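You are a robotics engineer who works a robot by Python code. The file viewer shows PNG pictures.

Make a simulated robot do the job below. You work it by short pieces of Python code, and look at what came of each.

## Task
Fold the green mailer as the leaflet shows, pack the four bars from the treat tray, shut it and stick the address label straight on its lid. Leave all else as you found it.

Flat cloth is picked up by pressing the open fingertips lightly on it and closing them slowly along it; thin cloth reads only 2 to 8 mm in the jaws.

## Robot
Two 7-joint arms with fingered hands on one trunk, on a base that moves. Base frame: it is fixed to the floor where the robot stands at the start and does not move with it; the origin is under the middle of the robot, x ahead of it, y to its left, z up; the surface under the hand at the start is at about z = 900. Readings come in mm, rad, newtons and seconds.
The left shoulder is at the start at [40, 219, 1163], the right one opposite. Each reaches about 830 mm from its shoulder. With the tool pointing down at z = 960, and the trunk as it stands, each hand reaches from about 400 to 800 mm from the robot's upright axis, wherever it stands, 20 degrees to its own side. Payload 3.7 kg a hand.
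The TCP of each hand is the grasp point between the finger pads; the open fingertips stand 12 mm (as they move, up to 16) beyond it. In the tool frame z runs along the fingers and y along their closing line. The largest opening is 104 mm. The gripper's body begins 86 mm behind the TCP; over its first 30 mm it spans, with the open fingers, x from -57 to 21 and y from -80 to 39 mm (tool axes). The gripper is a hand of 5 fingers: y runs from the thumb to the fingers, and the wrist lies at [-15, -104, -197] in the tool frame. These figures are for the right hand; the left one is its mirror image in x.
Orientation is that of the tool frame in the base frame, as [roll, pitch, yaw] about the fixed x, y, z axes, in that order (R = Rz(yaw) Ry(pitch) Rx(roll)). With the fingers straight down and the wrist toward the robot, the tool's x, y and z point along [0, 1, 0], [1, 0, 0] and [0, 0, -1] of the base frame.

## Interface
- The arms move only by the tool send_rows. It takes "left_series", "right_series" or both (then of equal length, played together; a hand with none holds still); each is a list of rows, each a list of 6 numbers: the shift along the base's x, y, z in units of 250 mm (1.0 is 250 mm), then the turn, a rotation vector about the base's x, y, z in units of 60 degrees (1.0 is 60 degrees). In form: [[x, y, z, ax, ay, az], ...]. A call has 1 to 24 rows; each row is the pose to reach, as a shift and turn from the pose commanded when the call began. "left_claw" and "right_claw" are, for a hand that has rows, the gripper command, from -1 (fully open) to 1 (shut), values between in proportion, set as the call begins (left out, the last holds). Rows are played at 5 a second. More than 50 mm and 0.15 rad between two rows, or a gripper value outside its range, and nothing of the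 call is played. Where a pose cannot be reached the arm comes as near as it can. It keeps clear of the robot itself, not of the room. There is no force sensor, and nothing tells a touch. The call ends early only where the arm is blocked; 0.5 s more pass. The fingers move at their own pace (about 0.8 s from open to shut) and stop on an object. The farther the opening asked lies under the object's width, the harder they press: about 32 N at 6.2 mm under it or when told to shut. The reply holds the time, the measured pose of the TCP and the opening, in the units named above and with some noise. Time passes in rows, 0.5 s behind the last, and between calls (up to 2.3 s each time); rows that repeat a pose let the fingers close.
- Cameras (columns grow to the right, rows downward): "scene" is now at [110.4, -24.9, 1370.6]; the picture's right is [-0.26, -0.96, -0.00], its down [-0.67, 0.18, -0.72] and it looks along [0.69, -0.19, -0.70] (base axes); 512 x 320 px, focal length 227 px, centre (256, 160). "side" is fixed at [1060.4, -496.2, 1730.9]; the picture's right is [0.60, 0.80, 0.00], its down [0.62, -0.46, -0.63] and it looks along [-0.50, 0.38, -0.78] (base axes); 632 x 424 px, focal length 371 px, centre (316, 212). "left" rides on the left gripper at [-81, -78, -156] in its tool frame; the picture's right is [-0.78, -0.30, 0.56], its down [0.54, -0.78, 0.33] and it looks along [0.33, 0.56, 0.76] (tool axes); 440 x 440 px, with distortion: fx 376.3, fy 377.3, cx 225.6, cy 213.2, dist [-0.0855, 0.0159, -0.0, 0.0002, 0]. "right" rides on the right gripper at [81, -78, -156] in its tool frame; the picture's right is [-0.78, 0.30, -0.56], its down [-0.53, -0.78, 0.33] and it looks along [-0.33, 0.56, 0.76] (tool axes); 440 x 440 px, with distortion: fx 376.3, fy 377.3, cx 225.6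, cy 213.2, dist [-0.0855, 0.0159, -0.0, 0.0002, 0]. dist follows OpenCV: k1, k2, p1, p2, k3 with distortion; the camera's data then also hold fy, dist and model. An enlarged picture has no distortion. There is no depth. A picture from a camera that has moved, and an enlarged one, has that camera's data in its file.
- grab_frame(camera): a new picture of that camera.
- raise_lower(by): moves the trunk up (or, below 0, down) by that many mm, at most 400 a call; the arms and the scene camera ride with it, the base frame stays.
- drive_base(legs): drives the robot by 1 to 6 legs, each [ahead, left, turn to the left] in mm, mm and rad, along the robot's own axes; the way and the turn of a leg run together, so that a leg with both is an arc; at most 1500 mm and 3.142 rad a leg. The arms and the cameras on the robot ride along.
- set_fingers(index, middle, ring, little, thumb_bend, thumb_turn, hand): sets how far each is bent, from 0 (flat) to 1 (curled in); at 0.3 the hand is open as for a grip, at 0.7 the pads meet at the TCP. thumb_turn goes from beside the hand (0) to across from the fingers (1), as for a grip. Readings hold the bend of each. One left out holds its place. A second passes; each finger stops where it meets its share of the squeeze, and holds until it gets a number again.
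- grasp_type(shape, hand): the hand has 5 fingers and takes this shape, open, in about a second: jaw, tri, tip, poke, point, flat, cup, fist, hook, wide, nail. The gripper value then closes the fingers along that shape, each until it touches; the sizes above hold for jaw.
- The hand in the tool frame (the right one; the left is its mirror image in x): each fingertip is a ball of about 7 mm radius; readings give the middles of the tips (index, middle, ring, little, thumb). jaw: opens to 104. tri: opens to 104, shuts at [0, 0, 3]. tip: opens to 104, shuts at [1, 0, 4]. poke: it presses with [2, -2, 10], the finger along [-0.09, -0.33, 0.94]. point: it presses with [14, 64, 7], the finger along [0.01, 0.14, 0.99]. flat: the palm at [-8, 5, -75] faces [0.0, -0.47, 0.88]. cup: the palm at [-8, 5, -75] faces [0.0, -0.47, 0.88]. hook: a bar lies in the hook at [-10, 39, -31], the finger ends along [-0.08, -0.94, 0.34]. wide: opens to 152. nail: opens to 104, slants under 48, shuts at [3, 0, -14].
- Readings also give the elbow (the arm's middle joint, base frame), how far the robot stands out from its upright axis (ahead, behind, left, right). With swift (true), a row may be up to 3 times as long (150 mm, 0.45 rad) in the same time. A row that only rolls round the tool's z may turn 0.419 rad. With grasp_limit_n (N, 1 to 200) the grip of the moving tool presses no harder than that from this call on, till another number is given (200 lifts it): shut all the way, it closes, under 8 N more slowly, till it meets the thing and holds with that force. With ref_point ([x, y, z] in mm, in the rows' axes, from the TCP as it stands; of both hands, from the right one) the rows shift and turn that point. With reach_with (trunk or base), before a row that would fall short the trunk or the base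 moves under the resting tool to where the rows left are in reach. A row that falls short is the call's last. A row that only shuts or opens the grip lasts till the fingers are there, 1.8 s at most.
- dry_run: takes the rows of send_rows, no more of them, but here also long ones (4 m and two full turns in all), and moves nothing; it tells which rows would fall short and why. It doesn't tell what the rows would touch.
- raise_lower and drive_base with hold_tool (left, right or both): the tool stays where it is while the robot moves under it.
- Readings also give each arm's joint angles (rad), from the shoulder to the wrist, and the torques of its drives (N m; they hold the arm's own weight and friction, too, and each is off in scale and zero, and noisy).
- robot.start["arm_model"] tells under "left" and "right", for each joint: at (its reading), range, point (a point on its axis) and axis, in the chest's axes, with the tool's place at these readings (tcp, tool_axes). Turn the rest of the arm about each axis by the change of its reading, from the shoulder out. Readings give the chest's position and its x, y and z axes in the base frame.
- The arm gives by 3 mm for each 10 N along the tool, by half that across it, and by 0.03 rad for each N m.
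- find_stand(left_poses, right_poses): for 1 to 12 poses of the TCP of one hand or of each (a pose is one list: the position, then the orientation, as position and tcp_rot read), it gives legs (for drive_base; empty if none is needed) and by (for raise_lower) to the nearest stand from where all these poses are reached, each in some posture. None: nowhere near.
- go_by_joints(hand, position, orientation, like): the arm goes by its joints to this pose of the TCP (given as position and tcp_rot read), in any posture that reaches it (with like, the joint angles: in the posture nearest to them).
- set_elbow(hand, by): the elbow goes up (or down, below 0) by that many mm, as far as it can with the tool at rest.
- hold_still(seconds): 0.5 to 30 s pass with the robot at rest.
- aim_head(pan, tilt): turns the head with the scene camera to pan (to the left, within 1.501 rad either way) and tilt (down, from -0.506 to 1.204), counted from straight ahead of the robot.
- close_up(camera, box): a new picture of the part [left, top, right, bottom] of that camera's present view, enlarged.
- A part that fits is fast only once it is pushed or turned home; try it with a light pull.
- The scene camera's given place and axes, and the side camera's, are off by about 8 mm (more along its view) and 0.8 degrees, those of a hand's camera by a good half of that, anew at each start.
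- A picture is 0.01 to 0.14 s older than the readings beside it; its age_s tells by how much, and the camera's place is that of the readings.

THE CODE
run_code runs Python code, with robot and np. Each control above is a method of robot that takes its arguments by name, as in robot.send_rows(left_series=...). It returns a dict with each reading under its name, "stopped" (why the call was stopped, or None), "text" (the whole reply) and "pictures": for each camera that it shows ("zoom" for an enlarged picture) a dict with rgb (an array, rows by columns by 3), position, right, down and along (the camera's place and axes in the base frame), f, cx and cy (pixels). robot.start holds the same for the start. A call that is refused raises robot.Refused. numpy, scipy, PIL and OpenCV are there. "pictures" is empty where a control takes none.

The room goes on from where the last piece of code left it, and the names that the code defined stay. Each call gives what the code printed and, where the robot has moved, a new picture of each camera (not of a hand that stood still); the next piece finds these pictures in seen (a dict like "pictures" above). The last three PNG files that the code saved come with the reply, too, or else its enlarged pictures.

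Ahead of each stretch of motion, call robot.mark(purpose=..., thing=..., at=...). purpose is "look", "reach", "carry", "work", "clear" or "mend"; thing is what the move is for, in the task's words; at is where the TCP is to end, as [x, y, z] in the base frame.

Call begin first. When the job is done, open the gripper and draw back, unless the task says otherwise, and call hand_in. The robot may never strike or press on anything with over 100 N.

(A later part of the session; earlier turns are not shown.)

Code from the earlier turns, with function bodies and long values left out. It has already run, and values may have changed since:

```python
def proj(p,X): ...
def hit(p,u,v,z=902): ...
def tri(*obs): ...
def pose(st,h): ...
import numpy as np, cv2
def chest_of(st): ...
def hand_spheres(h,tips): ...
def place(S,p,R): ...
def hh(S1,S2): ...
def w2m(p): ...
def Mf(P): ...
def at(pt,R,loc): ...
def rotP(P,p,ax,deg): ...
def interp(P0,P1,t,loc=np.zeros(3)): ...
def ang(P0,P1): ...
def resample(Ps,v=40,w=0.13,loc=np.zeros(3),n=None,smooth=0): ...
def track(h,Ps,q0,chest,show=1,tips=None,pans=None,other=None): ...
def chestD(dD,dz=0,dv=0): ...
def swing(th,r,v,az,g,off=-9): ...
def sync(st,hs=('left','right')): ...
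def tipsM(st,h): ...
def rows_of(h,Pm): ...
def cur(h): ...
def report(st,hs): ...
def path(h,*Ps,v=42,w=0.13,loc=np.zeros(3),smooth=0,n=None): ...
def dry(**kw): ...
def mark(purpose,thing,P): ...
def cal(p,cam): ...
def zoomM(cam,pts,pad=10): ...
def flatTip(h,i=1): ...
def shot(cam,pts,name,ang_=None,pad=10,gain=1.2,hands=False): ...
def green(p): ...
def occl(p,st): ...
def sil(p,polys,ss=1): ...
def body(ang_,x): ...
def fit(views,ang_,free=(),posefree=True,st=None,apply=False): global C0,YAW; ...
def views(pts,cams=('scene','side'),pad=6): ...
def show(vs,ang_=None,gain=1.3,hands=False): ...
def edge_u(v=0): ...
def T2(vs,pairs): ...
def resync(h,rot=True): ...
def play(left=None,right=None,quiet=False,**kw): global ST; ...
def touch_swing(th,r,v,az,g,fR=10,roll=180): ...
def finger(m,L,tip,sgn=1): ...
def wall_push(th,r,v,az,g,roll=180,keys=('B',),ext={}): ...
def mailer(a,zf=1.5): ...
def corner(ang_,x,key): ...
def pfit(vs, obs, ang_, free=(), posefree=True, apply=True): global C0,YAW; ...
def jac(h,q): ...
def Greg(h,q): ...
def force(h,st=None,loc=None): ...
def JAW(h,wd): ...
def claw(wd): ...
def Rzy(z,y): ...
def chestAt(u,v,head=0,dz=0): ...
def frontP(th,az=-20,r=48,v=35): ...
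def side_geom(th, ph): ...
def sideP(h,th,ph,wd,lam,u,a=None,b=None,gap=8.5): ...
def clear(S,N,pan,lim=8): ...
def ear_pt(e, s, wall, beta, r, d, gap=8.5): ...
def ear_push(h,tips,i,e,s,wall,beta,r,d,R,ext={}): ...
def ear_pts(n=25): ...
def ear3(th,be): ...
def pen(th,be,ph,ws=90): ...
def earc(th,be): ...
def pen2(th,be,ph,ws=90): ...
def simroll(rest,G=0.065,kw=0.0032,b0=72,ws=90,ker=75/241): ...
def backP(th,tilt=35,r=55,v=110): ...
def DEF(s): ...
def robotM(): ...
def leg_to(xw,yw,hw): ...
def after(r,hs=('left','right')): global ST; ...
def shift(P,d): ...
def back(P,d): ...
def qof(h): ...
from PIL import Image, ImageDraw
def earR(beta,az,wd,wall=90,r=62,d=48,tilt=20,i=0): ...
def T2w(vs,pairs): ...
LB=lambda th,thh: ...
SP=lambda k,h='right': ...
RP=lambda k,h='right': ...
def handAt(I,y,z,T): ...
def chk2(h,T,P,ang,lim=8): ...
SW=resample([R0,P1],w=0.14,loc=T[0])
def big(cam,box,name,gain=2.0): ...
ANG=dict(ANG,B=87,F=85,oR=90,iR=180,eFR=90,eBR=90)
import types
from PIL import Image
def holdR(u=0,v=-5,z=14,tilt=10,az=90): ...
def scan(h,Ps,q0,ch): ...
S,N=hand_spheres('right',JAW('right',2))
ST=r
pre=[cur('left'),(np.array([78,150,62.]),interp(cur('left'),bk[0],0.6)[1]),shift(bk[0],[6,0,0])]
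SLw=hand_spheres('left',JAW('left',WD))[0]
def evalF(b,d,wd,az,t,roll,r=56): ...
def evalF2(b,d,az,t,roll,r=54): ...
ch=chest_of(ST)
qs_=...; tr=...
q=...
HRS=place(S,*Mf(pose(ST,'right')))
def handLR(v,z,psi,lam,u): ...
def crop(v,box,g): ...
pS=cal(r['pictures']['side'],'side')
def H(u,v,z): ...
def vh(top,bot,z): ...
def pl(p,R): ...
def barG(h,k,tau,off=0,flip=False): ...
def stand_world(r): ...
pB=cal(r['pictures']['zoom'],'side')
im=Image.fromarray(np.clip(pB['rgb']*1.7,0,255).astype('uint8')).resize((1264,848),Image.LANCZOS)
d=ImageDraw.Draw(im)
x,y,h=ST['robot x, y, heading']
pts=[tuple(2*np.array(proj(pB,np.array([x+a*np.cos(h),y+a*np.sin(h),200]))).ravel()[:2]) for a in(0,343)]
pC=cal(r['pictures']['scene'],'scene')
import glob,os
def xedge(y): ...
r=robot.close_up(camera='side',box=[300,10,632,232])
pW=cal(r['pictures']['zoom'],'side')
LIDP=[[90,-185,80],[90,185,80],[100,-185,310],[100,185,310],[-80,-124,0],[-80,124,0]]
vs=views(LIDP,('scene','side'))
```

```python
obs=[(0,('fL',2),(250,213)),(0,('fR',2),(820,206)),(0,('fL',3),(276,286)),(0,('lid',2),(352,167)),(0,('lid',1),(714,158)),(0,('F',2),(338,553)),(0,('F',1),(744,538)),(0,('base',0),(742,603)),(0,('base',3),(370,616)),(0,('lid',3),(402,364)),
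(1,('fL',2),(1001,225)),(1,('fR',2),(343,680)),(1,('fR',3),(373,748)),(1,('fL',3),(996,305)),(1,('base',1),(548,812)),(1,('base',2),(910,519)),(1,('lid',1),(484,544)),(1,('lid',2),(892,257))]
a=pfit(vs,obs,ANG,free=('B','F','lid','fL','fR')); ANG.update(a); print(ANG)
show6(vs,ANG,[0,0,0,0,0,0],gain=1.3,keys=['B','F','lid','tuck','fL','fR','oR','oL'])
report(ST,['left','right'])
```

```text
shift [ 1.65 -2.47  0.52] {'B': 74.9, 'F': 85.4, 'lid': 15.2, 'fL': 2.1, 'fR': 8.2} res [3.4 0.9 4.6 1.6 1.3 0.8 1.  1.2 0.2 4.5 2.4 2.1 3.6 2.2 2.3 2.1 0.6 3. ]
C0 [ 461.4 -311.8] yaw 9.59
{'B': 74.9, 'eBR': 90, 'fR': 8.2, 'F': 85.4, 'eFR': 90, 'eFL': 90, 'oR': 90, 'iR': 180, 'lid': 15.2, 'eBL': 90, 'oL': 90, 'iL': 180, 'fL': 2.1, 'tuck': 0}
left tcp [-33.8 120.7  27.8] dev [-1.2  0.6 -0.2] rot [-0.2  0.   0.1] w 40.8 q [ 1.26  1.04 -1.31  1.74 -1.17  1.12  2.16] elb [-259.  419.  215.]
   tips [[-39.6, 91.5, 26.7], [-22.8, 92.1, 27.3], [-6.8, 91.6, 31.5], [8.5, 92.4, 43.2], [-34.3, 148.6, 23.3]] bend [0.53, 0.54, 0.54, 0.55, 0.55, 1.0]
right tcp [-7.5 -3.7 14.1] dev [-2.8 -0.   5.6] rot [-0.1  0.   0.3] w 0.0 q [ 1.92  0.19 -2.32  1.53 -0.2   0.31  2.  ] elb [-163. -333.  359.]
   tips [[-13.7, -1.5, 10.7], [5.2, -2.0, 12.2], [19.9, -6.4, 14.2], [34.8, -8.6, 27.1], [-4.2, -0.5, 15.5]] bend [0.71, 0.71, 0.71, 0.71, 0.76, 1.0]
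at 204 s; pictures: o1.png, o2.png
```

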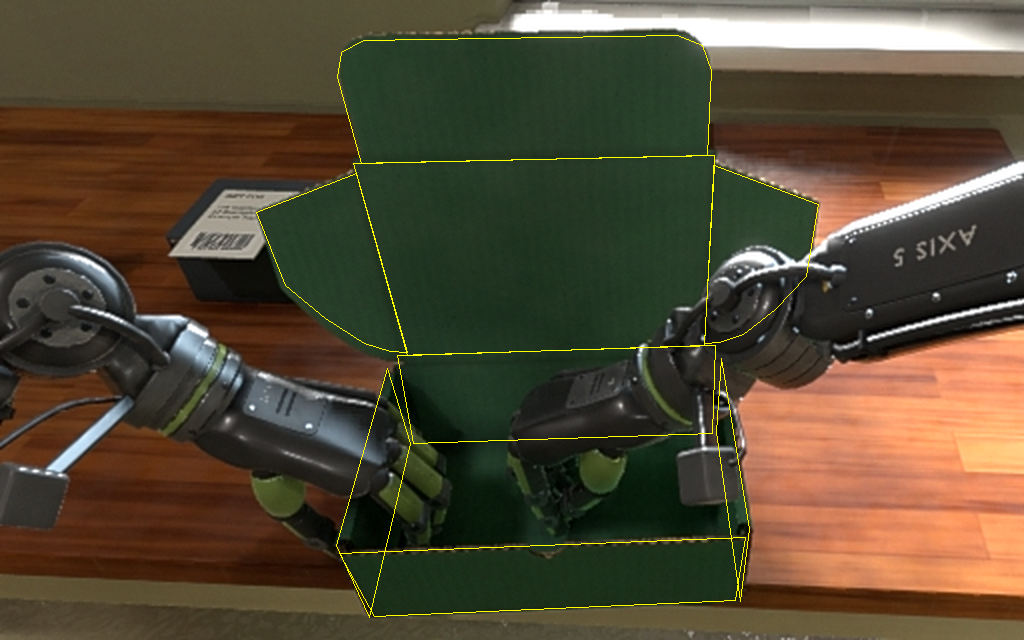

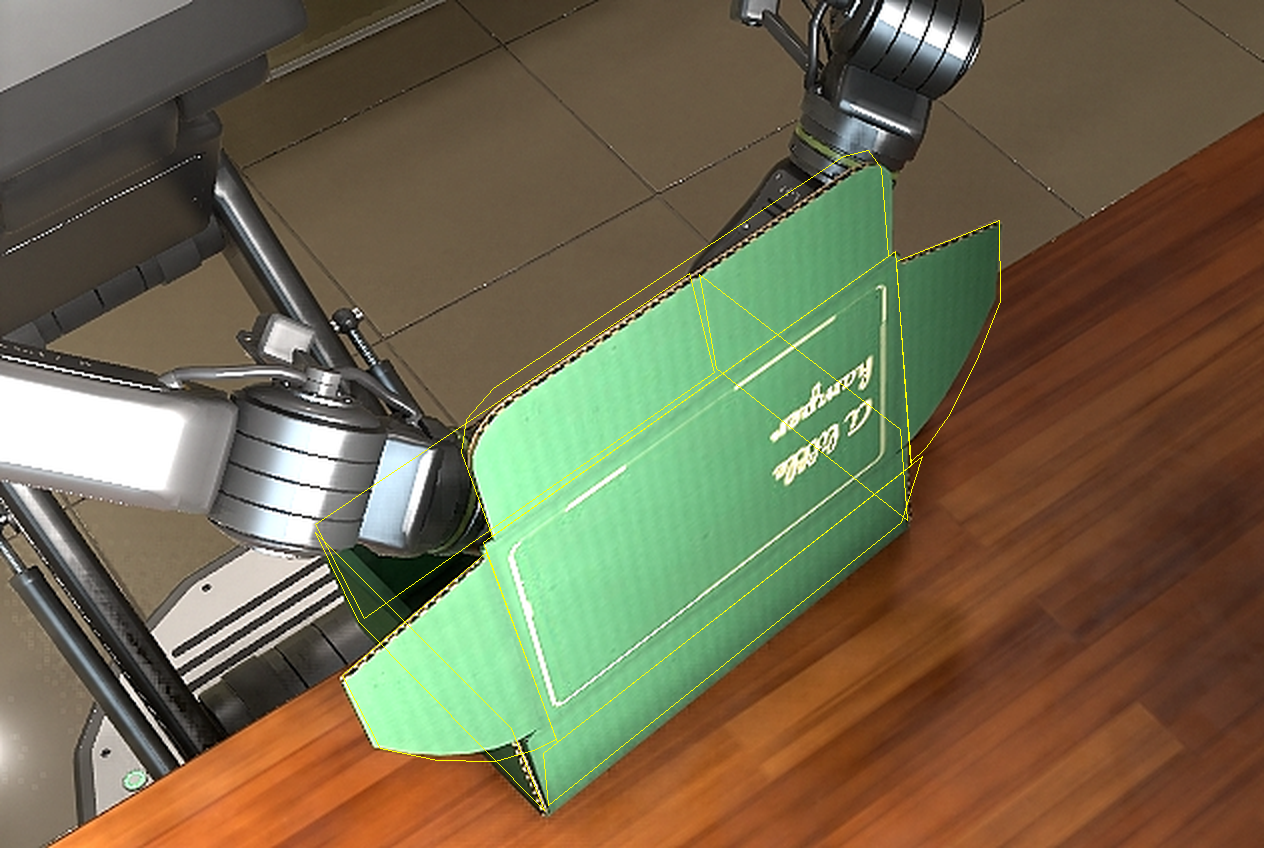

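```python
ANG.update(B=85,lid=0)
a=pfit(vs,obs,ANG,free=('F','lid','fL','fR')); ANG.update(a); print(ANG)
def tri2(p0,p1): 
    r=tri((vs[0],p0[0]/2,p0[1]/2),(vs[1],p1[0]/2,p1[1]/2)); X=r[0] if isinstance(r,tuple) else r; return np.round(w2m(X),1)
print('fL2',tri2((250,213),(1001,225)),'fR2',tri2((820,206),(343,680)),'lidTL',tri2((352,167),(892,257)),'lidTR',tri2((714,158),(484,544)))
for k in('lid','tuck','fL','fR'): print(k,np.round(mailer(ANG)[k]).tolist())
show6(vs,ANG,[0,0,0,0,0,0],gain=1.3,keys=['B','F','lid','tuck','fL','fR','oR','oL'])
```

```text
shift [ 0.66 -0.18 -0.03] {'F': 84.9, 'lid': 0.1, 'fL': -1.3, 'fR': 3.5} res [3.6 3.8 3.7 3.2 2.8 0.9 1.1 1.6 0.3 1.3 2.6 0.5 1.9 4.5 2.1 1.8 1.5 4. ]
C0 [ 462.1 -311.9] yaw 9.56
{'B': 85, 'eBR': 90, 'fR': 3.5, 'F': 84.9, 'eFR': 90, 'eFL': 90, 'oR': 90, 'iR': 180, 'lid': 0.1, 'eBL': 90, 'oL': 90, 'iL': 180, 'fL': -1.3, 'tuck': 0}
fL2 [ 96.7 184.3 198.5] fR2 [  89.7 -181.7  198.8] lidTL [ 97.9 112.7 228.3] lidTR [  98.5 -111.9  229.3]
lid [[86.0, -112.0, 79.0], [99.0, -112.0, 233.0], [99.0, 112.0, 233.0], [86.0, 112.0, 79.0]]
tuck [[99.0, -108.0, 233.0], [104.0, -108.0, 285.0], [105.0, -102.0, 299.0], [106.0, -88.0, 305.0], [106.0, 88.0, 305.0], [105.0, 102.0, 299.0], [104.0, 108.0, 285.0], [99.0, 108.0, 233.0]]
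fL [[87.0, 112.0, 82.0], [99.0, 112.0, 226.0], [98.0, 181.0, 202.0], [94.0, 181.0, 146.0], [91.0, 163.0, 116.0], [88.0, 141.0, 93.0], [87.0, 124.0, 84.0]]
fR [[87.0, -112.0, 82.0], [99.0, -112.0, 226.0], [93.0, -181.0, 203.0], [88.0, -181.0, 147.0], [86.0, -163.0, 117.0], [86.0, -141.0, 93.0], [86.0, -124.0, 84.0]]
at 204 s; pictures: o1.png, o2.png
```

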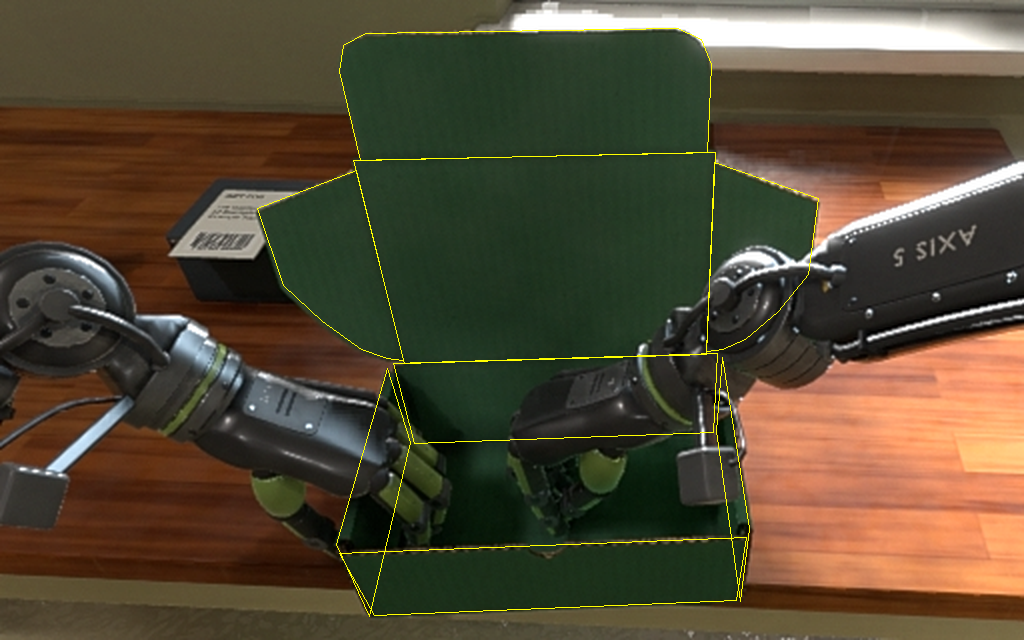

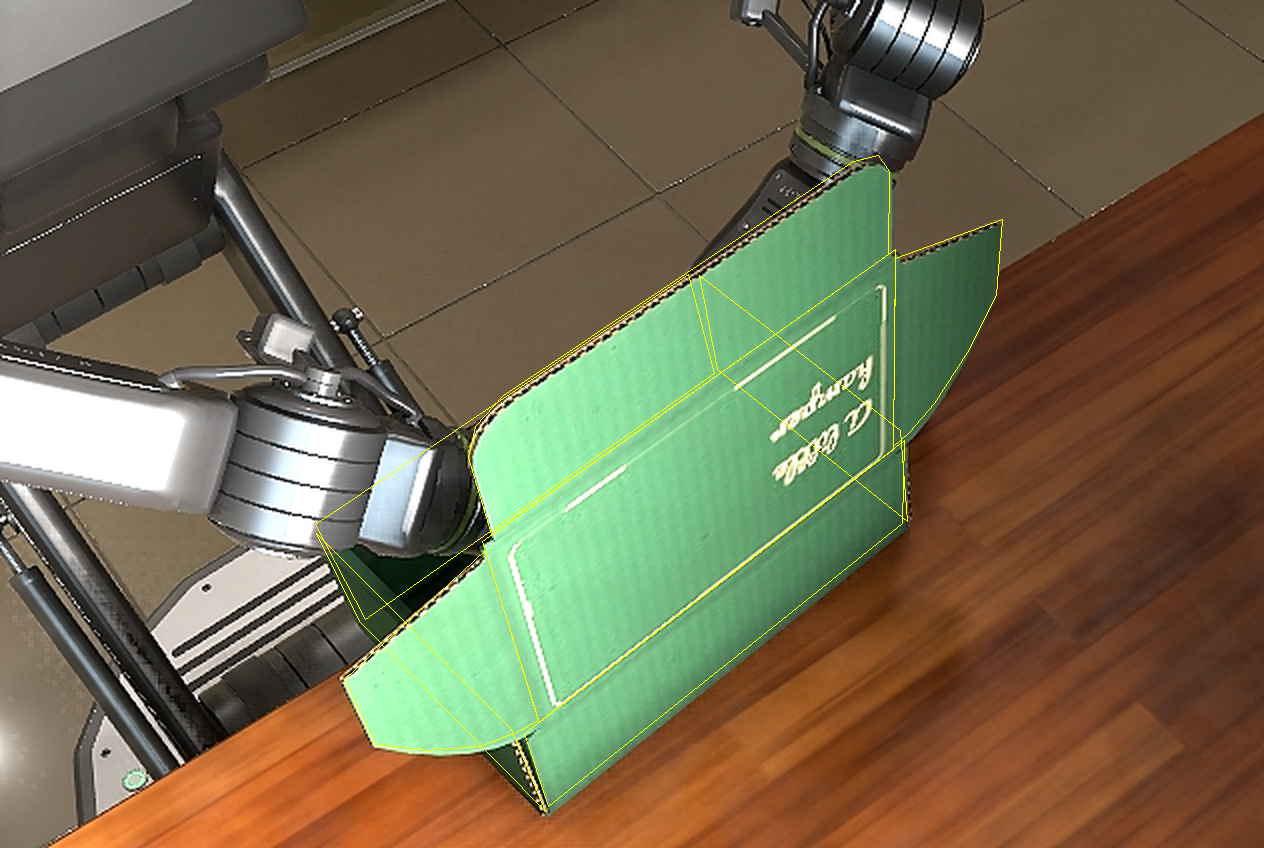

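```python
DEF('''
def lidframe(a=None):
    a=a or ANG; b=rad(a['B']); t=b+rad(a.get('lid',0))
    return np.array([79.5+78*np.cos(b),0,1.5+78*np.sin(b)]),np.array([np.cos(t),0,np.sin(t)]),np.array([np.sin(t),0,-np.cos(t)])
''')
DEF('''
def flapP(h,ph,D,wd,az,tilt,s=78,roll=0,gap=9.0,a=None):
    """thumb on the outer face of the lid's side flap; az given for the left hand, mirrored for the right"""
    sg=1 if h=='left' else -1; H,es,no=lidframe(a); ov=np.array([0,sg*1.,0])
    al=ov*np.cos(rad(ph))-no*np.sin(rad(ph)); m=ov*np.sin(rad(ph))+no*np.cos(rad(ph))
    R=handR(az,tilt,roll)
    if sg<0: Mx=np.diag([1,-1,1.]); R=Mx@R@np.diag([-1,1,1.])
    return at(H+s*es+112.5*ov+D*al+gap*m,R,JAW(h,wd)[4])
''')
WL=44
FL=[(0,58,-96,18),(20,56,-96,18),(45,53,-95,18),(70,50,-94,18),(95,47,-92,18),(120,44,-90,18),(140,41,-88,18)]
fl=[flapP('left',ph,D,WL,az,t,roll=-5) for ph,D,az,t in FL]
HRS=place(S,*Mf(pose(ST,'right'))); SW=hand_spheres('left',JAW('left',WL))[0]
for k,P in zip(FL,fl): print(k,np.round(P[0]),chk('left',WL,P,dict(ANG,fL=k[0]),14),round(hh(place(SW,*P),HRS)),disp_clear(place(SW,*P)))
pre=shift(fl[0],[6,48,4]); ch=chest_of(ST)
lift=[cur('left'),shift(cur('left'),[0,0,78])]
tr=resample([lift[1],(np.array([20,200,140.]),interp(lift[1],pre,0.55)[1]),(np.array([85,228,158.]),interp(lift[1],pre,0.9)[1]),pre],v=40,w=0.14,smooth=1)
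q=qof('left')
a,qs_=scan('left',resample(lift)+tr+fl,q,ch); print(a); print(np.round(qs_[::2],2))
a,qs2=scan('left',[pre]+fl,[0.36,0.69,-0.23,1.64,1.69,-0.61,0.15],ch); print(a); print(np.round(qs2[::2],2))
print(leaf_clear('left',[pre]+fl,qs2[0]))
```

```text
Traceback (most recent call last):
  File "code180", line 18, in <module>
    HRS=place(S,*Mf(pose(ST,'right'))); SW=hand_spheres('left',JAW('left',WL))[0]
                                           ~~~~~~~~~~~~^^^^^^^^^^^^^^^^^^^^^^^
ValueError: operands could not be broadcast together with shapes (4,) (3,)
at 204 s; pictures: none, as the robot has not moved
```

```python
import dis
used={}
for k,v in list(globals().items()):
    if isinstance(v,types.FunctionType) and v.__globals__ is globals():
        def names(c):
            out=set(i.argval for i in dis.get_instructions(c) if i.opname=='LOAD_GLOBAL')
            for cc in c.co_consts:
                if isinstance(cc,types.CodeType): out|=names(cc)
            return out
        for n in names(v.__code__):
            if n in globals() and not isinstance(globals()[n],(types.FunctionType,types.ModuleType,type)): used.setdefault(n,[]).append(k)
for n,v in used.items(): print(n,v[:6],type(globals()[n]).__name__)
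dis.dis(hand_spheres)
```

```text
ULL
               LOAD_FAST                5 (J)
               LOAD_CONST               6 (1)
               BINARY_SUBSCR
               LOAD_FAST                5 (J)
               LOAD_CONST              10 (2)
               BINARY_SUBSCR
               LOAD_CONST              32 (11)
               LOAD_CONST               7 (10)
               LOAD_CONST              33 (5)
               LOAD_CONST              31 ('th')
               CALL                     6
               POP_TOP
               LOAD_FAST                2 (cap)
               PUSH_NULL
               LOAD_FAST                5 (J)
               LOAD_CONST              10 (2)
               BINARY_SUBSCR
               LOAD_FAST                5 (J)
               LOAD_CONST              10 (2)
               BINARY_SUBSCR
               LOAD_FAST                5 (J)
               LOAD_CONST              13 (3)
               BINARY_SUBSCR
               BINARY_OP                0 (+)
               LOAD_CONST              10 (2)
               BINARY_OP               11 (/)
               LOAD_CONST               7 (10)
               LOAD_CONST              34 (8)
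               LOAD_CONST              10 (2)
               LOAD_CONST              31 ('th')
               CALL                     6
               POP_TOP
               LOAD_FAST                2 (cap)
               PUSH_NULL
               LOAD_FAST                5 (J)
               LOAD_CONST              13 (3)
               BINARY_SUBSCR
               LOAD_FAST                5 (J)
               LOAD_CONST              13 (3)
               BINARY_SUBSCR
               LOAD_CONST              14 (7.5)
               LOAD_CONST              14 (7.5)
               LOAD_CONST               6 (1)
               LOAD_CONST              35 ('thT')
               CALL                     6
               POP_TOP

  53           LOAD_FAST                2 (cap)
               PUSH_NULL
               BUILD_LIST               0
               LOAD_CONST              36 ((-15, -56, -133))
               LIST_EXTEND              1
               BUILD_LIST               0
               LOAD_CONST              37 ((-15, -80, -165))
               LIST_EXTEND              1
               LOAD_CONST              38 (34)
               LOAD_CONST              39 (38)
               LOAD_CONST              13 (3)
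               LOAD_CONST              40 ('flange')
               CALL                     6
               POP_TOP
               LOAD_FAST                2 (cap)
               PUSH_NULL
               BUILD_LIST               0
               LOAD_CONST              41 ((-15, -104, -197))
               LIST_EXTEND              1
               BUILD_LIST               0
               LOAD_CONST              41 ((-15, -104, -197))
               LIST_EXTEND              1
               LOAD_CONST              42 (55)
               LOAD_CONST              42 (55)
               LOAD_CONST               6 (1)
               LOAD_CONST              43 ('wrist')
               CALL                     6
               POP_TOP

  54           LOAD_FAST                2 (cap)
               PUSH_NULL
               BUILD_LIST               0
               LOAD_CONST              44 ((85, -86, -167))
               LIST_EXTEND              1
               BUILD_LIST               0
               LOAD_CONST              44 ((85, -86, -167))
               LIST_EXTEND              1
               LOAD_CONST              45 (22)
               LOAD_CONST              45 (22)
               LOAD_CONST               6 (1)
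               LOAD_CONST              46 ('cam')
               CALL                     6
               POP_TOP
               LOAD_FAST                2 (cap)
               PUSH_NULL
               BUILD_LIST               0
               LOAD_CONST              47 ((20, -78, -160))
               LIST_EXTEND              1
               BUILD_LIST               0
               LOAD_CONST              48 ((70, -85, -167))
               LIST_EXTEND              1
               LOAD_CONST               9 (6)
               LOAD_CONST               9 (6)
               LOAD_CONST              12 (4)
               LOAD_CONST              46 ('cam')
               CALL                     6
               POP_TOP

  55           LOAD_GLOBAL              0 (np)
               LOAD_ATTR                2 (array)
               PUSH_NULL
               LOAD_DEREF               7 (S)
               CALL                     1
               STORE_DEREF              7 (S)

  56           LOAD_FAST                0 (h)
               LOAD_CONST               1 ('left')
               COMPARE_OP              88 (bool(==))
               POP_JUMP_IF_FALSE       17 (to L4)
               LOAD_DEREF               7 (S)
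               LOAD_CONST               0 (None)
               LOAD_CONST               0 (None)
               BUILD_SLICE              2
               LOAD_CONST               2 (0)
               BUILD_TUPLE              2
               COPY                     2
               COPY                     2
               BINARY_SUBSCR
               LOAD_CONST               3 (-1)
               BINARY_OP               18 (*=)
               SWAP                     3
               SWAP                     2
               STORE_SUBSCR

  57   L4:     LOAD_DEREF               7 (S)
               LOAD_DEREF               6 (N)
               BUILD_TUPLE              2
               RETURN_VALUE

Disassembly of <code object cap at 0x7fcc2108ac30, file "<string>", line 45>:
  --           COPY_FREE_VARS           2

  45           RESUME                   0

  46           LOAD_GLOBAL              0 (np)
               LOAD_ATTR                2 (linspace)
               PUSH_NULL
               LOAD_CONST               1 (0)
               LOAD_CONST               2 (1)
               LOAD_FAST                4 (n)
               CALL                     3
               GET_ITER
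       L1:     FOR_ITER               119 (to L2)
               STORE_FAST               6 (t)
               LOAD_DEREF               8 (S)
               LOAD_ATTR                5 (append + NULL|self)
               LOAD_GLOBAL              0 (np)
               LOAD_ATTR                6 (r_)
               LOAD_GLOBAL              0 (np)
               LOAD_ATTR                8 (array)
               PUSH_NULL
               LOAD_FAST                0 (a)
               CALL                     1
               LOAD_CONST               2 (1)
               LOAD_FAST                6 (t)
               BINARY_OP               10 (-)
               BINARY_OP                5 (*)
               LOAD_GLOBAL              0 (np)
               LOAD_ATTR                8 (array)
               PUSH_NULL
               LOAD_FAST                1 (b)
               CALL                     1
               LOAD_FAST                6 (t)
               BINARY_OP                5 (*)
               BINARY_OP                0 (+)
               LOAD_FAST                2 (r1)
               LOAD_CONST               2 (1)
               LOAD_FAST                6 (t)
               BINARY_OP               10 (-)
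               BINARY_OP                5 (*)
               LOAD_FAST_LOAD_FAST     54 (r2, t)
               BINARY_OP                5 (*)
               BINARY_OP                0 (+)
               BUILD_TUPLE              2
               BINARY_SUBSCR
               CALL                     1
               POP_TOP
               LOAD_DEREF               7 (N)
               LOAD_ATTR                5 (append + NULL|self)
               LOAD_FAST                5 (name)
               CALL                     1
               POP_TOP
               JUMP_BACKWARD          121 (to L1)
       L2:     END_FOR
               POP_TOP
               RETURN_CONST             0 (None)
at 204 s; pictures: none, as the robot has not moved
```

```python
for n,v in used.items(): print(n,v[:4],type(globals()[n]).__name__,str(globals()[n])[:70].replace('\n',' '))
ins=[(i.opname,i.argval) for i in dis.get_instructions(hand_spheres)]
k=[j for j,x in enumerate(ins) if x==('LOAD_GLOBAL','finger')]
for j in k: print([x[1] for x in ins[j-3:j+22]])
print([ (i.opname,i.argval) for i in dis.get_instructions(finger) if i.opname in('LOAD_CONST','LOAD_GLOBAL','LOAD_FAST','LOAD_DEREF')])
```

```text
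robot ['zoom', 'play', 'dry', 'mark'] Robot <__main__.Robot object at 0x7fcc333bc980>
P ['zoom', 'res'] tuple (array([-32. , 120.3,  24. ]), array([[ 1.  , -0.  ,  0.03],        [ 
BL ['rect'] ndarray [430. 644. 902.]
TR ['rect'] ndarray [ 559.  210. 1181.]
TL ['rect'] ndarray [ 531.  650. 1181.]
YAW ['M2W', 'res', 'RM', 'fit'] float64 0.16690552632441716
C0 ['M2W', 'res', 'm2w', 'w2m'] ndarray [ 462.1  -311.91]
uv_side ['res'] ndarray [[293.27 141.52]  [400.17  29.16]  [459.61  78.04]  [ 98.05 216.02]  [
obsC ['res'] list [({'position': array([  95.1, -287.5, 1369.5]), 'right': array([ 0.07,
f3 ['res'] ndarray [[   0.    0.  902.]  [ -74.  286.  902.]  [  74.  286.  902.]  [ -74.
obsS ['res'] list [({'position': array([1060.4, -496.2, 1730.9]), 'right': array([0.6, 0
uv_sc ['res'] ndarray [[256.22 175.66]  [ 18.05 220.84]  [ 54.73 137.  ]  [494.68 221.42]  [
rad ['RV', 'adir', 'Rf', 'rows_of'] ufunc <ufunc 'radians'>
AM ['fk', 'ik', 'track', 'jac'] dict {'left': {'at': [1.51111, 0.33231, -0.83706, 1.48859, 0.83462, -1.8764
FL ['hand_spheres'] list [(0, 58, -96, 18), (20, 56, -96, 18), (45, 53, -95, 18), (70, 50, -94,
MCP ['hand_spheres'] ndarray [[ 12.  30. -77.]  [ -9.  33. -81.]  [-29.  30. -80.]  [-48.  23. -82.
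TH ['mailer', 'clear'] float 3.0
ZT ['m2w', 'w2m'] float 900.0
NT ['Rfing'] ndarray [ 0.   -0.64  0.77]
AT ['Rfing'] ndarray [0.   0.77 0.64]
ch0 ['chestD'] tuple (array([ -13.7, -295.1, 1162.4]), array([[ 1.  , -0.07,  0.  ],       
MT ['swing', 'touch_swing'] dict {'left': array([ 10.2, 106. , -20.2]), 'right': array([-10.2, 106. , -
CMD ['sync', 'rows_of', 'cur', 'play'] dict {'left': (array([ 409.31, -198.88,  928.  ]), array([[ 0.99,  0.16,  0
ST ['play', 'flatTip', 'shot', 'fit'] dict {'stopped': None, 'text': "time_s: 203.6\nleft_position: [408.0, -198.
XS ['cal'] ndarray [-2.82 -0.86  0.47 -0.   -0.01 -0.  ]
XR ['cal', 'evalF', 'evalF2'] ndarray [0. 0. 0. 0. 0. 0.]
XC ['cal'] ndarray [-3.12  1.56  1.89 -0.   -0.    0.  ]
XL ['cal'] ndarray [0. 0. 0. 0. 0. 0.]
seen ['zoomM', 'shot', 'views'] dict {'scene': {'position': array([  95.7, -430.6, 1369.9]), 'right': array
TAB0 ['edge_u'] tuple (array([ 523.5, -256. ]), np.float64(0.0645771823237902))
SR ['touch_swing', 'wall_push'] ndarray [[  12.     30.    -77.     10.  ]  [  12.     37.09  -71.38    9.9 ] 
TR_ ['wall_push'] ndarray [[ 12.   97.  -23.9]  [-11.   81.6  -2.2]  [-28.9  76.2  -7.6]  [-55.1
MS ['force'] ndarray [0.   2.88 0.76 0.   0.94]
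JO ['JAW'] ndarray [[  6.   58.5   3. ]  [-11.   59.    4. ]  [-28.   60.    0. ]  [-43. 
JS ['JAW'] ndarray [[  6.   7.   4.]  [-11.   7.   4.]  [-27.   8.   0.]  [-42.  10. -12.
EAR ['ear_pts', 'earc'] ndarray [[ 3.   0. ]  [75.5  0. ]  [72.  50.5]  [59.5 75. ]  [ 3.  75. ]]
EP ['ear3'] ndarray [[75.5   0.  ]  [75.35  2.1 ]  [75.21  4.21]  [75.06  6.31]  [74.92  8
SRC ['DEF'] dict {'robotM': "def robotM():\n    x,y,h=ST['robot x, y, heading']; p=w2m(
pT ['H', 'vh'] dict {'position': array([1057.94, -497.88, 1731.07]), 'right': array([ 0.59
LEAF ['leaf_clear'] list [array([[ 463.19,  207.32,  902.  ],        [ 380.97,  622.89,  902.  
ANG ['pokeP', 'evalF', 'evalF2', 'lidframe'] dict {'B': 85, 'eBR': 90, 'fR': 3.5, 'F': 84.9, 'eFR': 90, 'eFL': 90, 'oR':
Y_now ['fr'] float64 -0.13789056116264764
TGT ['fr'] tuple (array([ 458., -310.]), np.float64(0.1308996938995747))
C_now ['fr'] ndarray [ 456.55 -167.19]
ch ['evalF', 'evalF2'] tuple (array([ -14.5, -442.4, 1162.9]), array([[ 0.99, -0.12,  0.  ],       
rgL ['evalF2'] ndarray [[-1.15  2.97]  [-0.4   2.57]  [-2.57  2.57]  [ 0.03  2.51]  [-2.86  2
Sx ['evalF2'] ndarray [[ -12.     30.    -77.     10.  ]  [ -11.36   28.91  -68.09    9.9 ] 
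WF ['evalF2'] int 6
BAR ['barG'] dict {'pink': (array([848., 580., 925.]), 128, 54, -9.7), 'orange': (array(
vs ['tri2'] list [{'position': array([  95.58, -427.48, 1367.46]), 'right': array([ 0.1
[534, 2, ('i', 'nm'), 'finger', 'MCP', 'i', None, 'FL', 'i', None, ('tips', 'i'), None, 3, 'J', 'cap', None, 'J', 0, None, 'J', 1, None, 10, 9.5, 6]
[182, None, None, 'finger', 'np', 'array', None, 0, (3, -14, -94.0), 1, 1, 'np', 'array', None, 0, (51, 34, 21.0), 1, 1, 'tips', 4, None, -1, 4, 'J', 'cap']
[('LOAD_GLOBAL', 'np'), ('LOAD_FAST', 'd'), ('LOAD_FAST', 'L'), ('LOAD_CONST', <code object shape at 0x7fcc20ec0a50, file "<string>", line 4>), ('LOAD_GLOBAL', 'np'), ('LOAD_CONST', 0), ('LOAD_CONST', 1.7), ('LOAD_CONST', 120), ('LOAD_GLOBAL', 'np'), ('LOAD_FAST', 'cs'), ('LOAD_GLOBAL', 'np'), ('LOAD_FAST', 'shape'), ('LOAD_FAST', 'c'), ('LOAD_CONST', -1), ('LOAD_FAST', 'shape'), ('LOAD_FAST', 'cs'), ('LOAD_GLOBAL', 'np'), ('LOAD_GLOBAL', 'abs'), ('LOAD_FAST', 'D'), ('LOAD_GLOBAL', 'np'), ('LOAD_FAST', 'P2'), ('LOAD_CONST', -1), ('LOAD_GLOBAL', 'unit'), ('LOAD_FAST', 'P2'), ('LOAD_CONST', -1), ('LOAD_GLOBAL', 'np'), ('LOAD_FAST', 'e1'), ('LOAD_CONST', 1), ('LOAD_FAST', 'e1'), ('LOAD_CONST', 0), ('LOAD_GLOBAL', 'unit'), ('LOAD_GLOBAL', 'np'), ('LOAD_CONST', (1, 0, 0)), ('LOAD_FAST', 'E1'), ('LOAD_FAST', 'sgn'), ('LOAD_CONST', 1), ('LOAD_FAST', 'sgn'), ('LOAD_CONST', 0), ('LOAD_GLOBAL', 'np'), ('LOAD_FAST', 'tip'), ('LOAD_CONST', 0), ('LOAD_CONST', 38), ('LOAD_CONST', 0), ('LOAD_CONST', 1), ('LOAD_FAST', 'E2'), ('LOAD_CONST', 1), ('LOAD_FAST', 'w'), ('LOAD_GLOBAL', 'np'), ('LOAD_CONST', (-1, 0, 0)), ('LOAD_FAST', 'w'), ('LOAD_GLOBAL', 'unit'), ('LOAD_CONST', 1), ('LOAD_CONST', 0.45), ('LOAD_FAST', 'w'), ('LOAD_GLOBAL', 'np'), ('LOAD_FAST', 'm'), ('LOAD_FAST', 'P2'), ('LOAD_FAST',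 'p'), ('LOAD_FAST', 'e1'), ('LOAD_FAST', 'E2'), ('LOAD_FAST', 'p'), ('LOAD_FAST', 'e2'), ('LOAD_FAST', 'k')]
at 204 s; pictures: none, as the robot has not moved
```

```python
KFL=FL
rec=[]
for nm in('idx','mid','ring','lit'):
    X=S[[i for i,k in enumerate(N) if k==nm]][:,:3]; T_=S[N.index(nm+'T')][:3]
    rec.append([np.linalg.norm(X[5]-X[0]),np.linalg.norm(X[9]-X[5]),np.linalg.norm(T_-X[9])])
FL=np.round(np.array(rec),2); print(FL)
print(np.abs(hand_spheres('right',JAW('right',2))[0]-S).max(), np.abs(hand_spheres('left',JAW('left',50))[0]-SLw).max())
KEEP={k:(globals()[k].copy() if hasattr(globals()[k],'copy') else globals()[k]) for k in('FL','MCP','TH','ZT','XS','XC','XL','XR','TAB0','MS','JO','JS','LEAF','AM')}
SW=hand_spheres('left',JAW('left',WL))[0]
for k,P in zip(KFL,fl): print(k,np.round(P[0]),chk('left',WL,P,dict(ANG,fL=k[0]),14),round(hh(place(SW,*P),HRS)),disp_clear(place(SW,*P)))
pre=shift(fl[0],[6,48,4]); ch=chest_of(ST)
lift=[cur('left'),shift(cur('left'),[0,0,78])]
tr=resample([lift[1],(np.array([20,200,140.]),interp(lift[1],pre,0.55)[1]),(np.array([85,228,158.]),interp(lift[1],pre,0.9)[1]),pre],v=40,w=0.14,smooth=1)
q=qof('left')
a,qs_=scan('left',resample(lift)+tr+fl,q,ch); print(a); print(np.round(qs_[::2],2))
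a,qs2=scan('left',[pre]+fl,[0.36,0.69,-0.23,1.64,1.69,-0.61,0.15],ch); print(a); print(np.round(qs2[::2],2))
print(leaf_clear('left',[pre]+fl,qs2[0]))
```

```text
[[45.01 25.   15.  ]
 [48.99 27.   15.  ]
 [45.98 25.99 14.99]
 [38.02 21.01 14.01]]
0.004539033144141058 0.004746556904656529
(0, 58, -96, 18) [132. 173. 155.] ['fL:th -3'] 171 92.0
(20, 56, -96, 18) [112. 171. 157.] ['fL:thT 0'] 163 109.0
(45, 53, -95, 18) [ 92. 160. 159.] ['fL:thT 0'] 146 132.0
(70, 50, -94, 18) [ 79. 142. 160.] ['fL:thT 0'] 127 150.0
(95, 47, -92, 18) [ 75. 122. 160.] ['lid:idxT 3', 'fL:thT 0'] 108 162.0
(120, 44, -90, 18) [ 80. 104. 160.] ['lid:idxT 8', 'fL:thT 0'] 95 167.0
(140, 41, -88, 18) [ 89.  94. 159.] ['fL:thT -0'] 89 167.0
0.04(j7@15)
[[ 1.34  1.03 -1.29  1.74 -1.14  1.19  2.21]
 [ 1.42  1.04 -1.27  1.66 -1.03  1.25  2.29]
 [ 1.41  1.07 -1.28  1.54 -0.89  1.25  2.36]
 [ 1.4   1.1  -1.31  1.43 -0.76  1.23  2.45]
 [ 1.41  1.13 -1.36  1.34 -0.63  1.2   2.56]
 [ 1.44  1.13 -1.45  1.25 -0.5   1.15  2.68]
 [ 1.51  1.12 -1.59  1.18 -0.35  1.07  2.8 ]
 [ 1.61  1.07 -1.8   1.1  -0.16  0.97  2.92]
 [ 1.74  0.96 -2.05  1.15  0.08  0.78  2.93]
 [ 1.89  1.07 -2.21  1.43  0.14  0.62  2.88]
 [ 1.97  1.08 -2.28  1.63  0.24  0.4   2.82]
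 [ 1.95  1.02 -2.26  1.68  0.41  0.24  2.69]]
0.72(j6@0)
[[ 0.96  0.73 -0.3   0.96  1.84 -1.29  0.31]
 [ 0.81  0.75 -0.29  1.27  1.8  -1.16  0.48]
 [ 0.67  0.81 -0.27  1.54  1.74 -1.03  0.67]
 [ 0.65  0.79 -0.32  1.67  1.57 -0.92  0.87]]
[80, 116, 131, 157, 181, 205, 222, 231]
at 204 s; pictures: none, as the robot has not moved
```

```python
def planflap(h,az0,tilt,roll,WL=44):
    ks=[(0,58,az0+4),(20,56,az0+2),(45,53,az0),(70,50,az0),(95,47,az0),(120,44,az0),(140,41,az0+2)]
    fl=[flapP(h,ph,D,WL,az,tilt,s=78,roll=roll) for ph,D,az in ks]
    return ks,fl
for az0,tilt,roll in[(-94,18,10),(-94,18,20),(-94,28,15),(-94,28,25),(-100,25,20),(-94,35,20)]:
    ks,fl=planflap('left',az0,tilt,roll); pre=shift(fl[0],[6,48,4])
    tr=resample([lift[1],(np.array([20,200,140.]),interp(lift[1],pre,0.55)[1]),(np.array([85,228,158.]),interp(lift[1],pre,0.9)[1]),pre],v=40,w=0.14,smooth=1)
    a,qs_=scan('left',resample(lift)+tr+fl,qof('left'),ch)
    print((az0,tilt,roll),a,np.round(qs_[-8],2),np.round(qs_[-1],2),[chk('left',WL,P,dict(ANG,fL=k[0]),3) for k,P in zip(ks,fl)],min(leaf_clear('left',resample(lift)+tr+fl)))
```

```text
(-94, 18, 10) 0.24(j7@14) [ 1.42  1.04 -1.56  1.06 -0.09  0.85  2.76] [ 1.63  1.05 -1.87  1.57  0.23  0.41  2.53] [['fL:th -4'], ['fL:th -0'], ['fL:thT 0'], ['fL:thT 0'], ['lid:idxT -1', 'fL:thT 0'], ['fL:thT 0'], ['fL:thT -0']] 88
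(-94, 18, 20) 0.41(j7@14) [ 1.3   1.   -1.37  1.   -0.1   0.93  2.59] [ 1.41  1.05 -1.59  1.52  0.13  0.48  2.43] [['fL:th -4'], ['fL:th -0'], ['fL:thT 0'], ['fL:thT 0'], ['lid:idxT -6', 'fL:idx -4'], ['lid:idxT -1', 'fL:thT 0'], ['fL:thT -0']] 79
(-94, 28, 15) 0.24(j7@14) [ 1.48  1.04 -1.55  1.08 -0.28  0.84  2.76] [ 1.78  1.03 -1.99  1.58  0.04  0.39  2.61] [['fL:th -4'], ['fL:th -1'], ['fL:thT 0'], ['fL:thT 0'], ['lid:idxT -4', 'fL:idx -1'], ['lid:idxT 1', 'fL:thT 0'], ['fL:thT -0']] 98
(-94, 28, 25) 0.40(j7@13) [ 1.35  1.   -1.35  1.02 -0.29  0.94  2.59] [ 1.54  1.04 -1.68  1.53 -0.08  0.47  2.51] [['fL:th -4'], ['fL:th -0'], ['fL:thT 0'], ['lid:idxT -1', 'fL:idxT -1'], ['lid:idx -8', 'fL:idx -6'], ['lid:idxT -4', 'fL:idx -1'], ['fL:thT -0']] 87
(-100, 25, 20) 0.37(j7@14) [ 1.38  0.93 -1.4   0.86 -0.25  1.09  2.63] [ 1.55  1.   -1.72  1.43 -0.02  0.61  2.54] [['fL:th -3'], ['fL:thT 0'], ['fL:thT 0'], ['lid:idxT -2', 'fL:idxT -2'], ['lid:idxT -8', 'fL:idx -3'], ['lid:idxT -3', 'fL:thT 0'], ['fL:thT -0']] 68
(-94, 35, 20) 0.23(j7@13) [ 1.49  1.03 -1.5   1.09 -0.41  0.86  2.74] [ 1.84  1.01 -2.02  1.58 -0.11  0.4   2.65] [['fL:th -5'], ['fL:th -1'], ['fL:thT 0'], ['lid:idxT 0', 'fL:thT 0'], ['lid:idxT -6', 'fL:idx -4'], ['lid:idxT -1', 'fL:thT 0'], ['fL:thT -0']] 104
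at 204 s; pictures: none, as the robot has not moved
```

```python
WL=56
KFL=[(0,58,-99),(20,56,-96),(45,53,-93),(70,50,-92),(95,47,-91),(120,44,-90),(140,41,-90)]
fl=[flapP('left',ph,D,WL,az,20,s=76,roll=15) for ph,D,az in KFL]
pre=shift(fl[0],[9,46,4])
lift=[cur('left'),shift(cur('left'),[0,2,70])]
tr=resample(lift+[(np.array([-15,160,128.]),interp(lift[1],pre,0.25)[1]),(np.array([35,225,150.]),interp(lift[1],pre,0.6)[1]),(np.array([100,240,160.]),interp(lift[1],pre,0.9)[1]),pre,shift(fl[0],[6,0,0])],v=40,w=0.14,smooth=1)
for P in tr: print(np.round(P[0]),chk('left',WL,P,ANG,10),end='; ')
arc=resample([tr[-1]]+fl,v=15,w=0.12)
print(); print(scan('left',tr+arc,qof('left'),ch)[0],leaf_clear('left',tr),[chk('left',WL,P,dict(ANG,fL=k[0]),5) for k,P in zip(KFL,fl)])
dry(left=(tr+arc[1::2])[:24])
```

```text
[-33. 121.  67.] []; [-32. 125. 100.] []; [-26. 138. 110.] []; [-20. 151. 121.] []; [-12. 164. 129.] []; [  0. 180. 135.] []; [ 12. 195. 140.] []; [ 24. 211. 145.] []; [ 37. 225. 150.] []; [ 55. 230. 153.] []; [ 73. 234. 156.] []; [ 92. 238. 159.] []; [118. 229. 163.] []; [145. 206. 168.] []; [142. 167. 165.] ['fL:th 3']; 
0.31(j7@13) [272, 270, 243, 217, 193, 165, 141, 120, 102, 87, 75, 64, 56, 59, 90] [['fL:th -1'], ['fL:thT 0'], ['fL:thT 0'], ['fL:thT 0'], ['fL:thT 0'], ['fL:thT 0'], ['fL:thT -0']]
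every row is in reach
left fingertips at the last pose, as now bent (base frame): [[555.0, -202.0, 1081.0], [558.0, -196.0, 1065.0], [561.0, -186.0, 1052.0], [563.0, -170.0, 1041.0], [501.0, -203.0, 1062.0]]
at 204 s; pictures: scene, side
```

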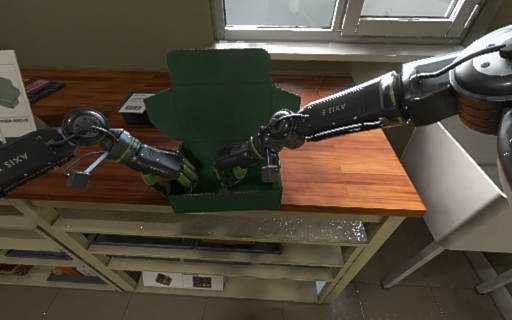

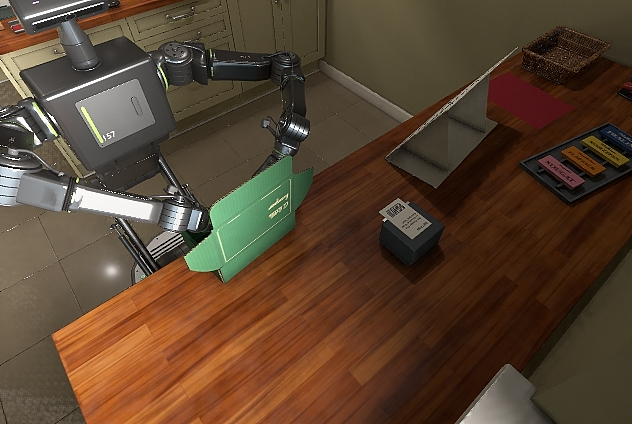

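```python
pre=shift(fl[0],[9,40,4])
tr=resample(lift+[(np.array([-15,155,128.]),interp(lift[1],pre,0.25)[1]),(np.array([35,214,150.]),interp(lift[1],pre,0.6)[1]),(np.array([100,224,160.]),interp(lift[1],pre,0.9)[1]),pre,shift(fl[0],[6,0,0])],v=40,w=0.14,smooth=1)
print([chk('left',WL,P,ANG,12) for P in tr],leaf_clear('left',tr))
mark('reach','green mailer (left lid flap)',tr[-1])
play(left=tr,left_claw=claw(WL))
vs=views(LIDP,('scene','side'))
show6(vs,ANG,[0,0,0,0,0,0],gain=1.4,keys=['B','F','lid','tuck','fL','fR'])
```

```text
[[], [], [], [], [], [], ['fL:lit 10'], ['fL:lit 11'], [], ['fL:midT 9'], ['fL:idxT 5'], [], [], [], ['fL:th 3']] [272, 271, 246, 222, 199, 172, 149, 128, 110, 96, 83, 73, 64, 60, 90]
left tcp [140.6 166.7 164.1] dev [-1.5 -0.4 -0.6] rot [ 0.   0.2 -0.2] w 55.1 q [ 1.24  0.86 -1.14  0.94 -0.43  1.03  2.81] elb [-219.  383.  201.]
   tips [[170.3, 153.6, 176.4], [176.9, 157.4, 160.8], [181.1, 165.7, 148.0], [191.3, 180.7, 138.8], [106.2, 172.4, 154.3]] bend [0.49, 0.49, 0.48, 0.49, 0.5, 1.0]
at 207 s; pictures: scene, left, side, o1.png, o2.png
```

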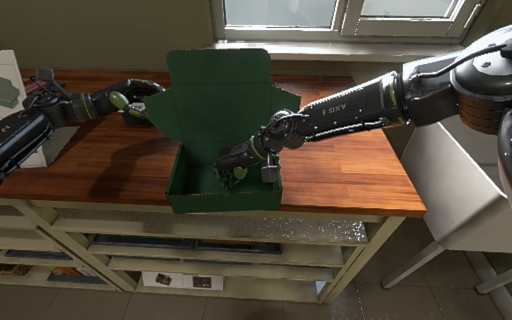

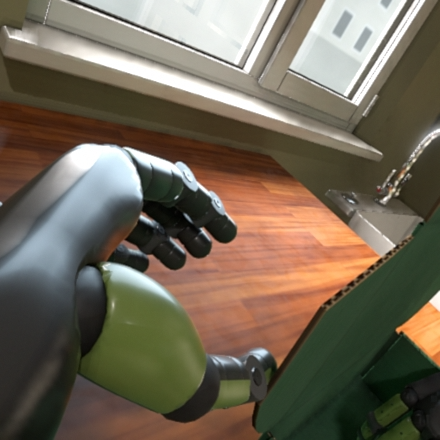

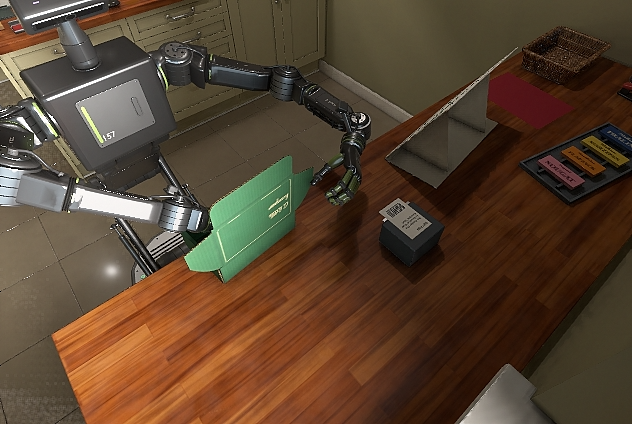

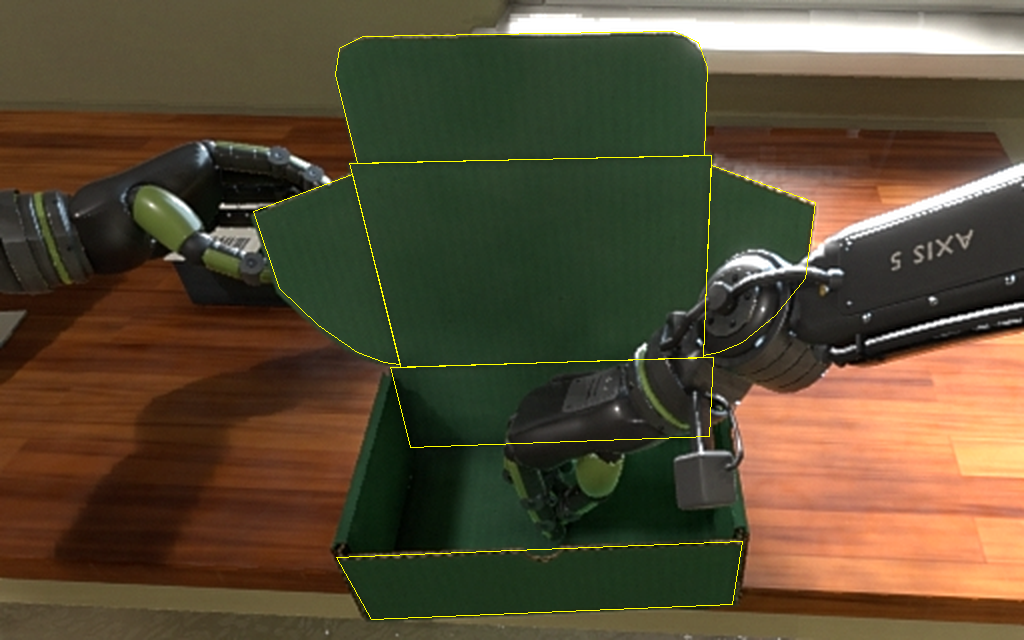

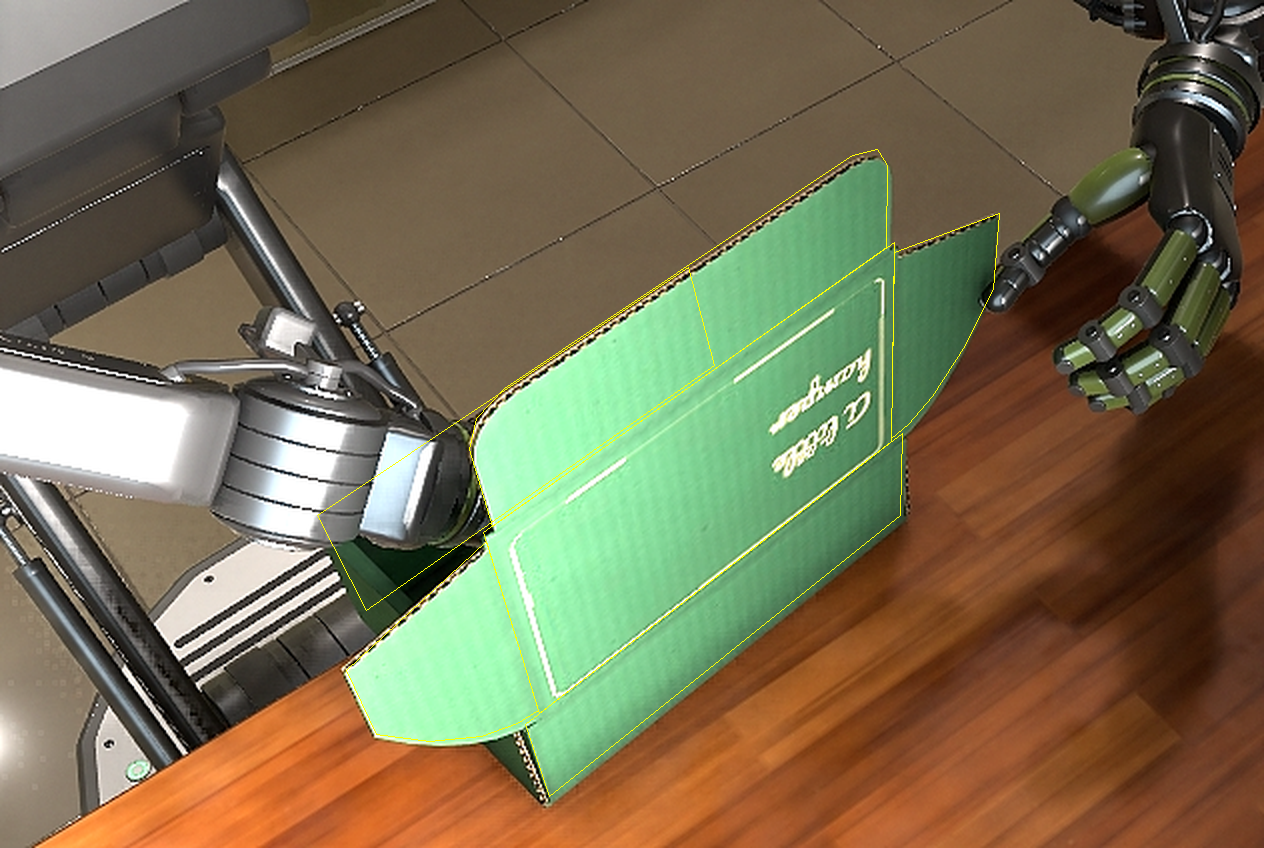

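```python
KFL=[(0,55,-99),(20,53,-96),(45,51,-93),(70,49,-92),(95,46,-91),(120,43,-90),(140,41,-90)]
fl=[flapP('left',ph,D,WL,az,20,s=78,roll=15) for ph,D,az in KFL]
mark('work','green mailer (left lid flap)',fl[-1])
play(left=resample([cur('left')]+fl[:4],v=14,w=0.12)); force('left')
ANG['fL']=70
vs=views(LIDP,('scene','side'))
show6(vs,ANG,[0,0,0,0,0,0],gain=1.4,keys=['B','F','lid','tuck','fL','fR'])
```

```text
left tcp [ 84.2 141.  171. ] dev [-0.5  2.5 -0.1] rot [0.1 0.2 0. ] w 54.7 q [ 1.13  1.13 -1.15  1.51 -0.42  0.61  2.92] elb [-287.  434.  204.]
   tips [[115.3, 131.8, 183.2], [121.3, 136.4, 167.7], [124.4, 145.1, 154.9], [132.7, 161.3, 145.7], [51.1, 142.5, 162.3]] bend [0.49, 0.49, 0.48, 0.49, 0.48, 1.0]
left pushes with [-1.5  1.   0.8] dtau [ 1.25 -0.36  0.98 -0.72 -0.31  0.53  0.18]
at 209 s; pictures: scene, left, side, o1.png, o2.png
```

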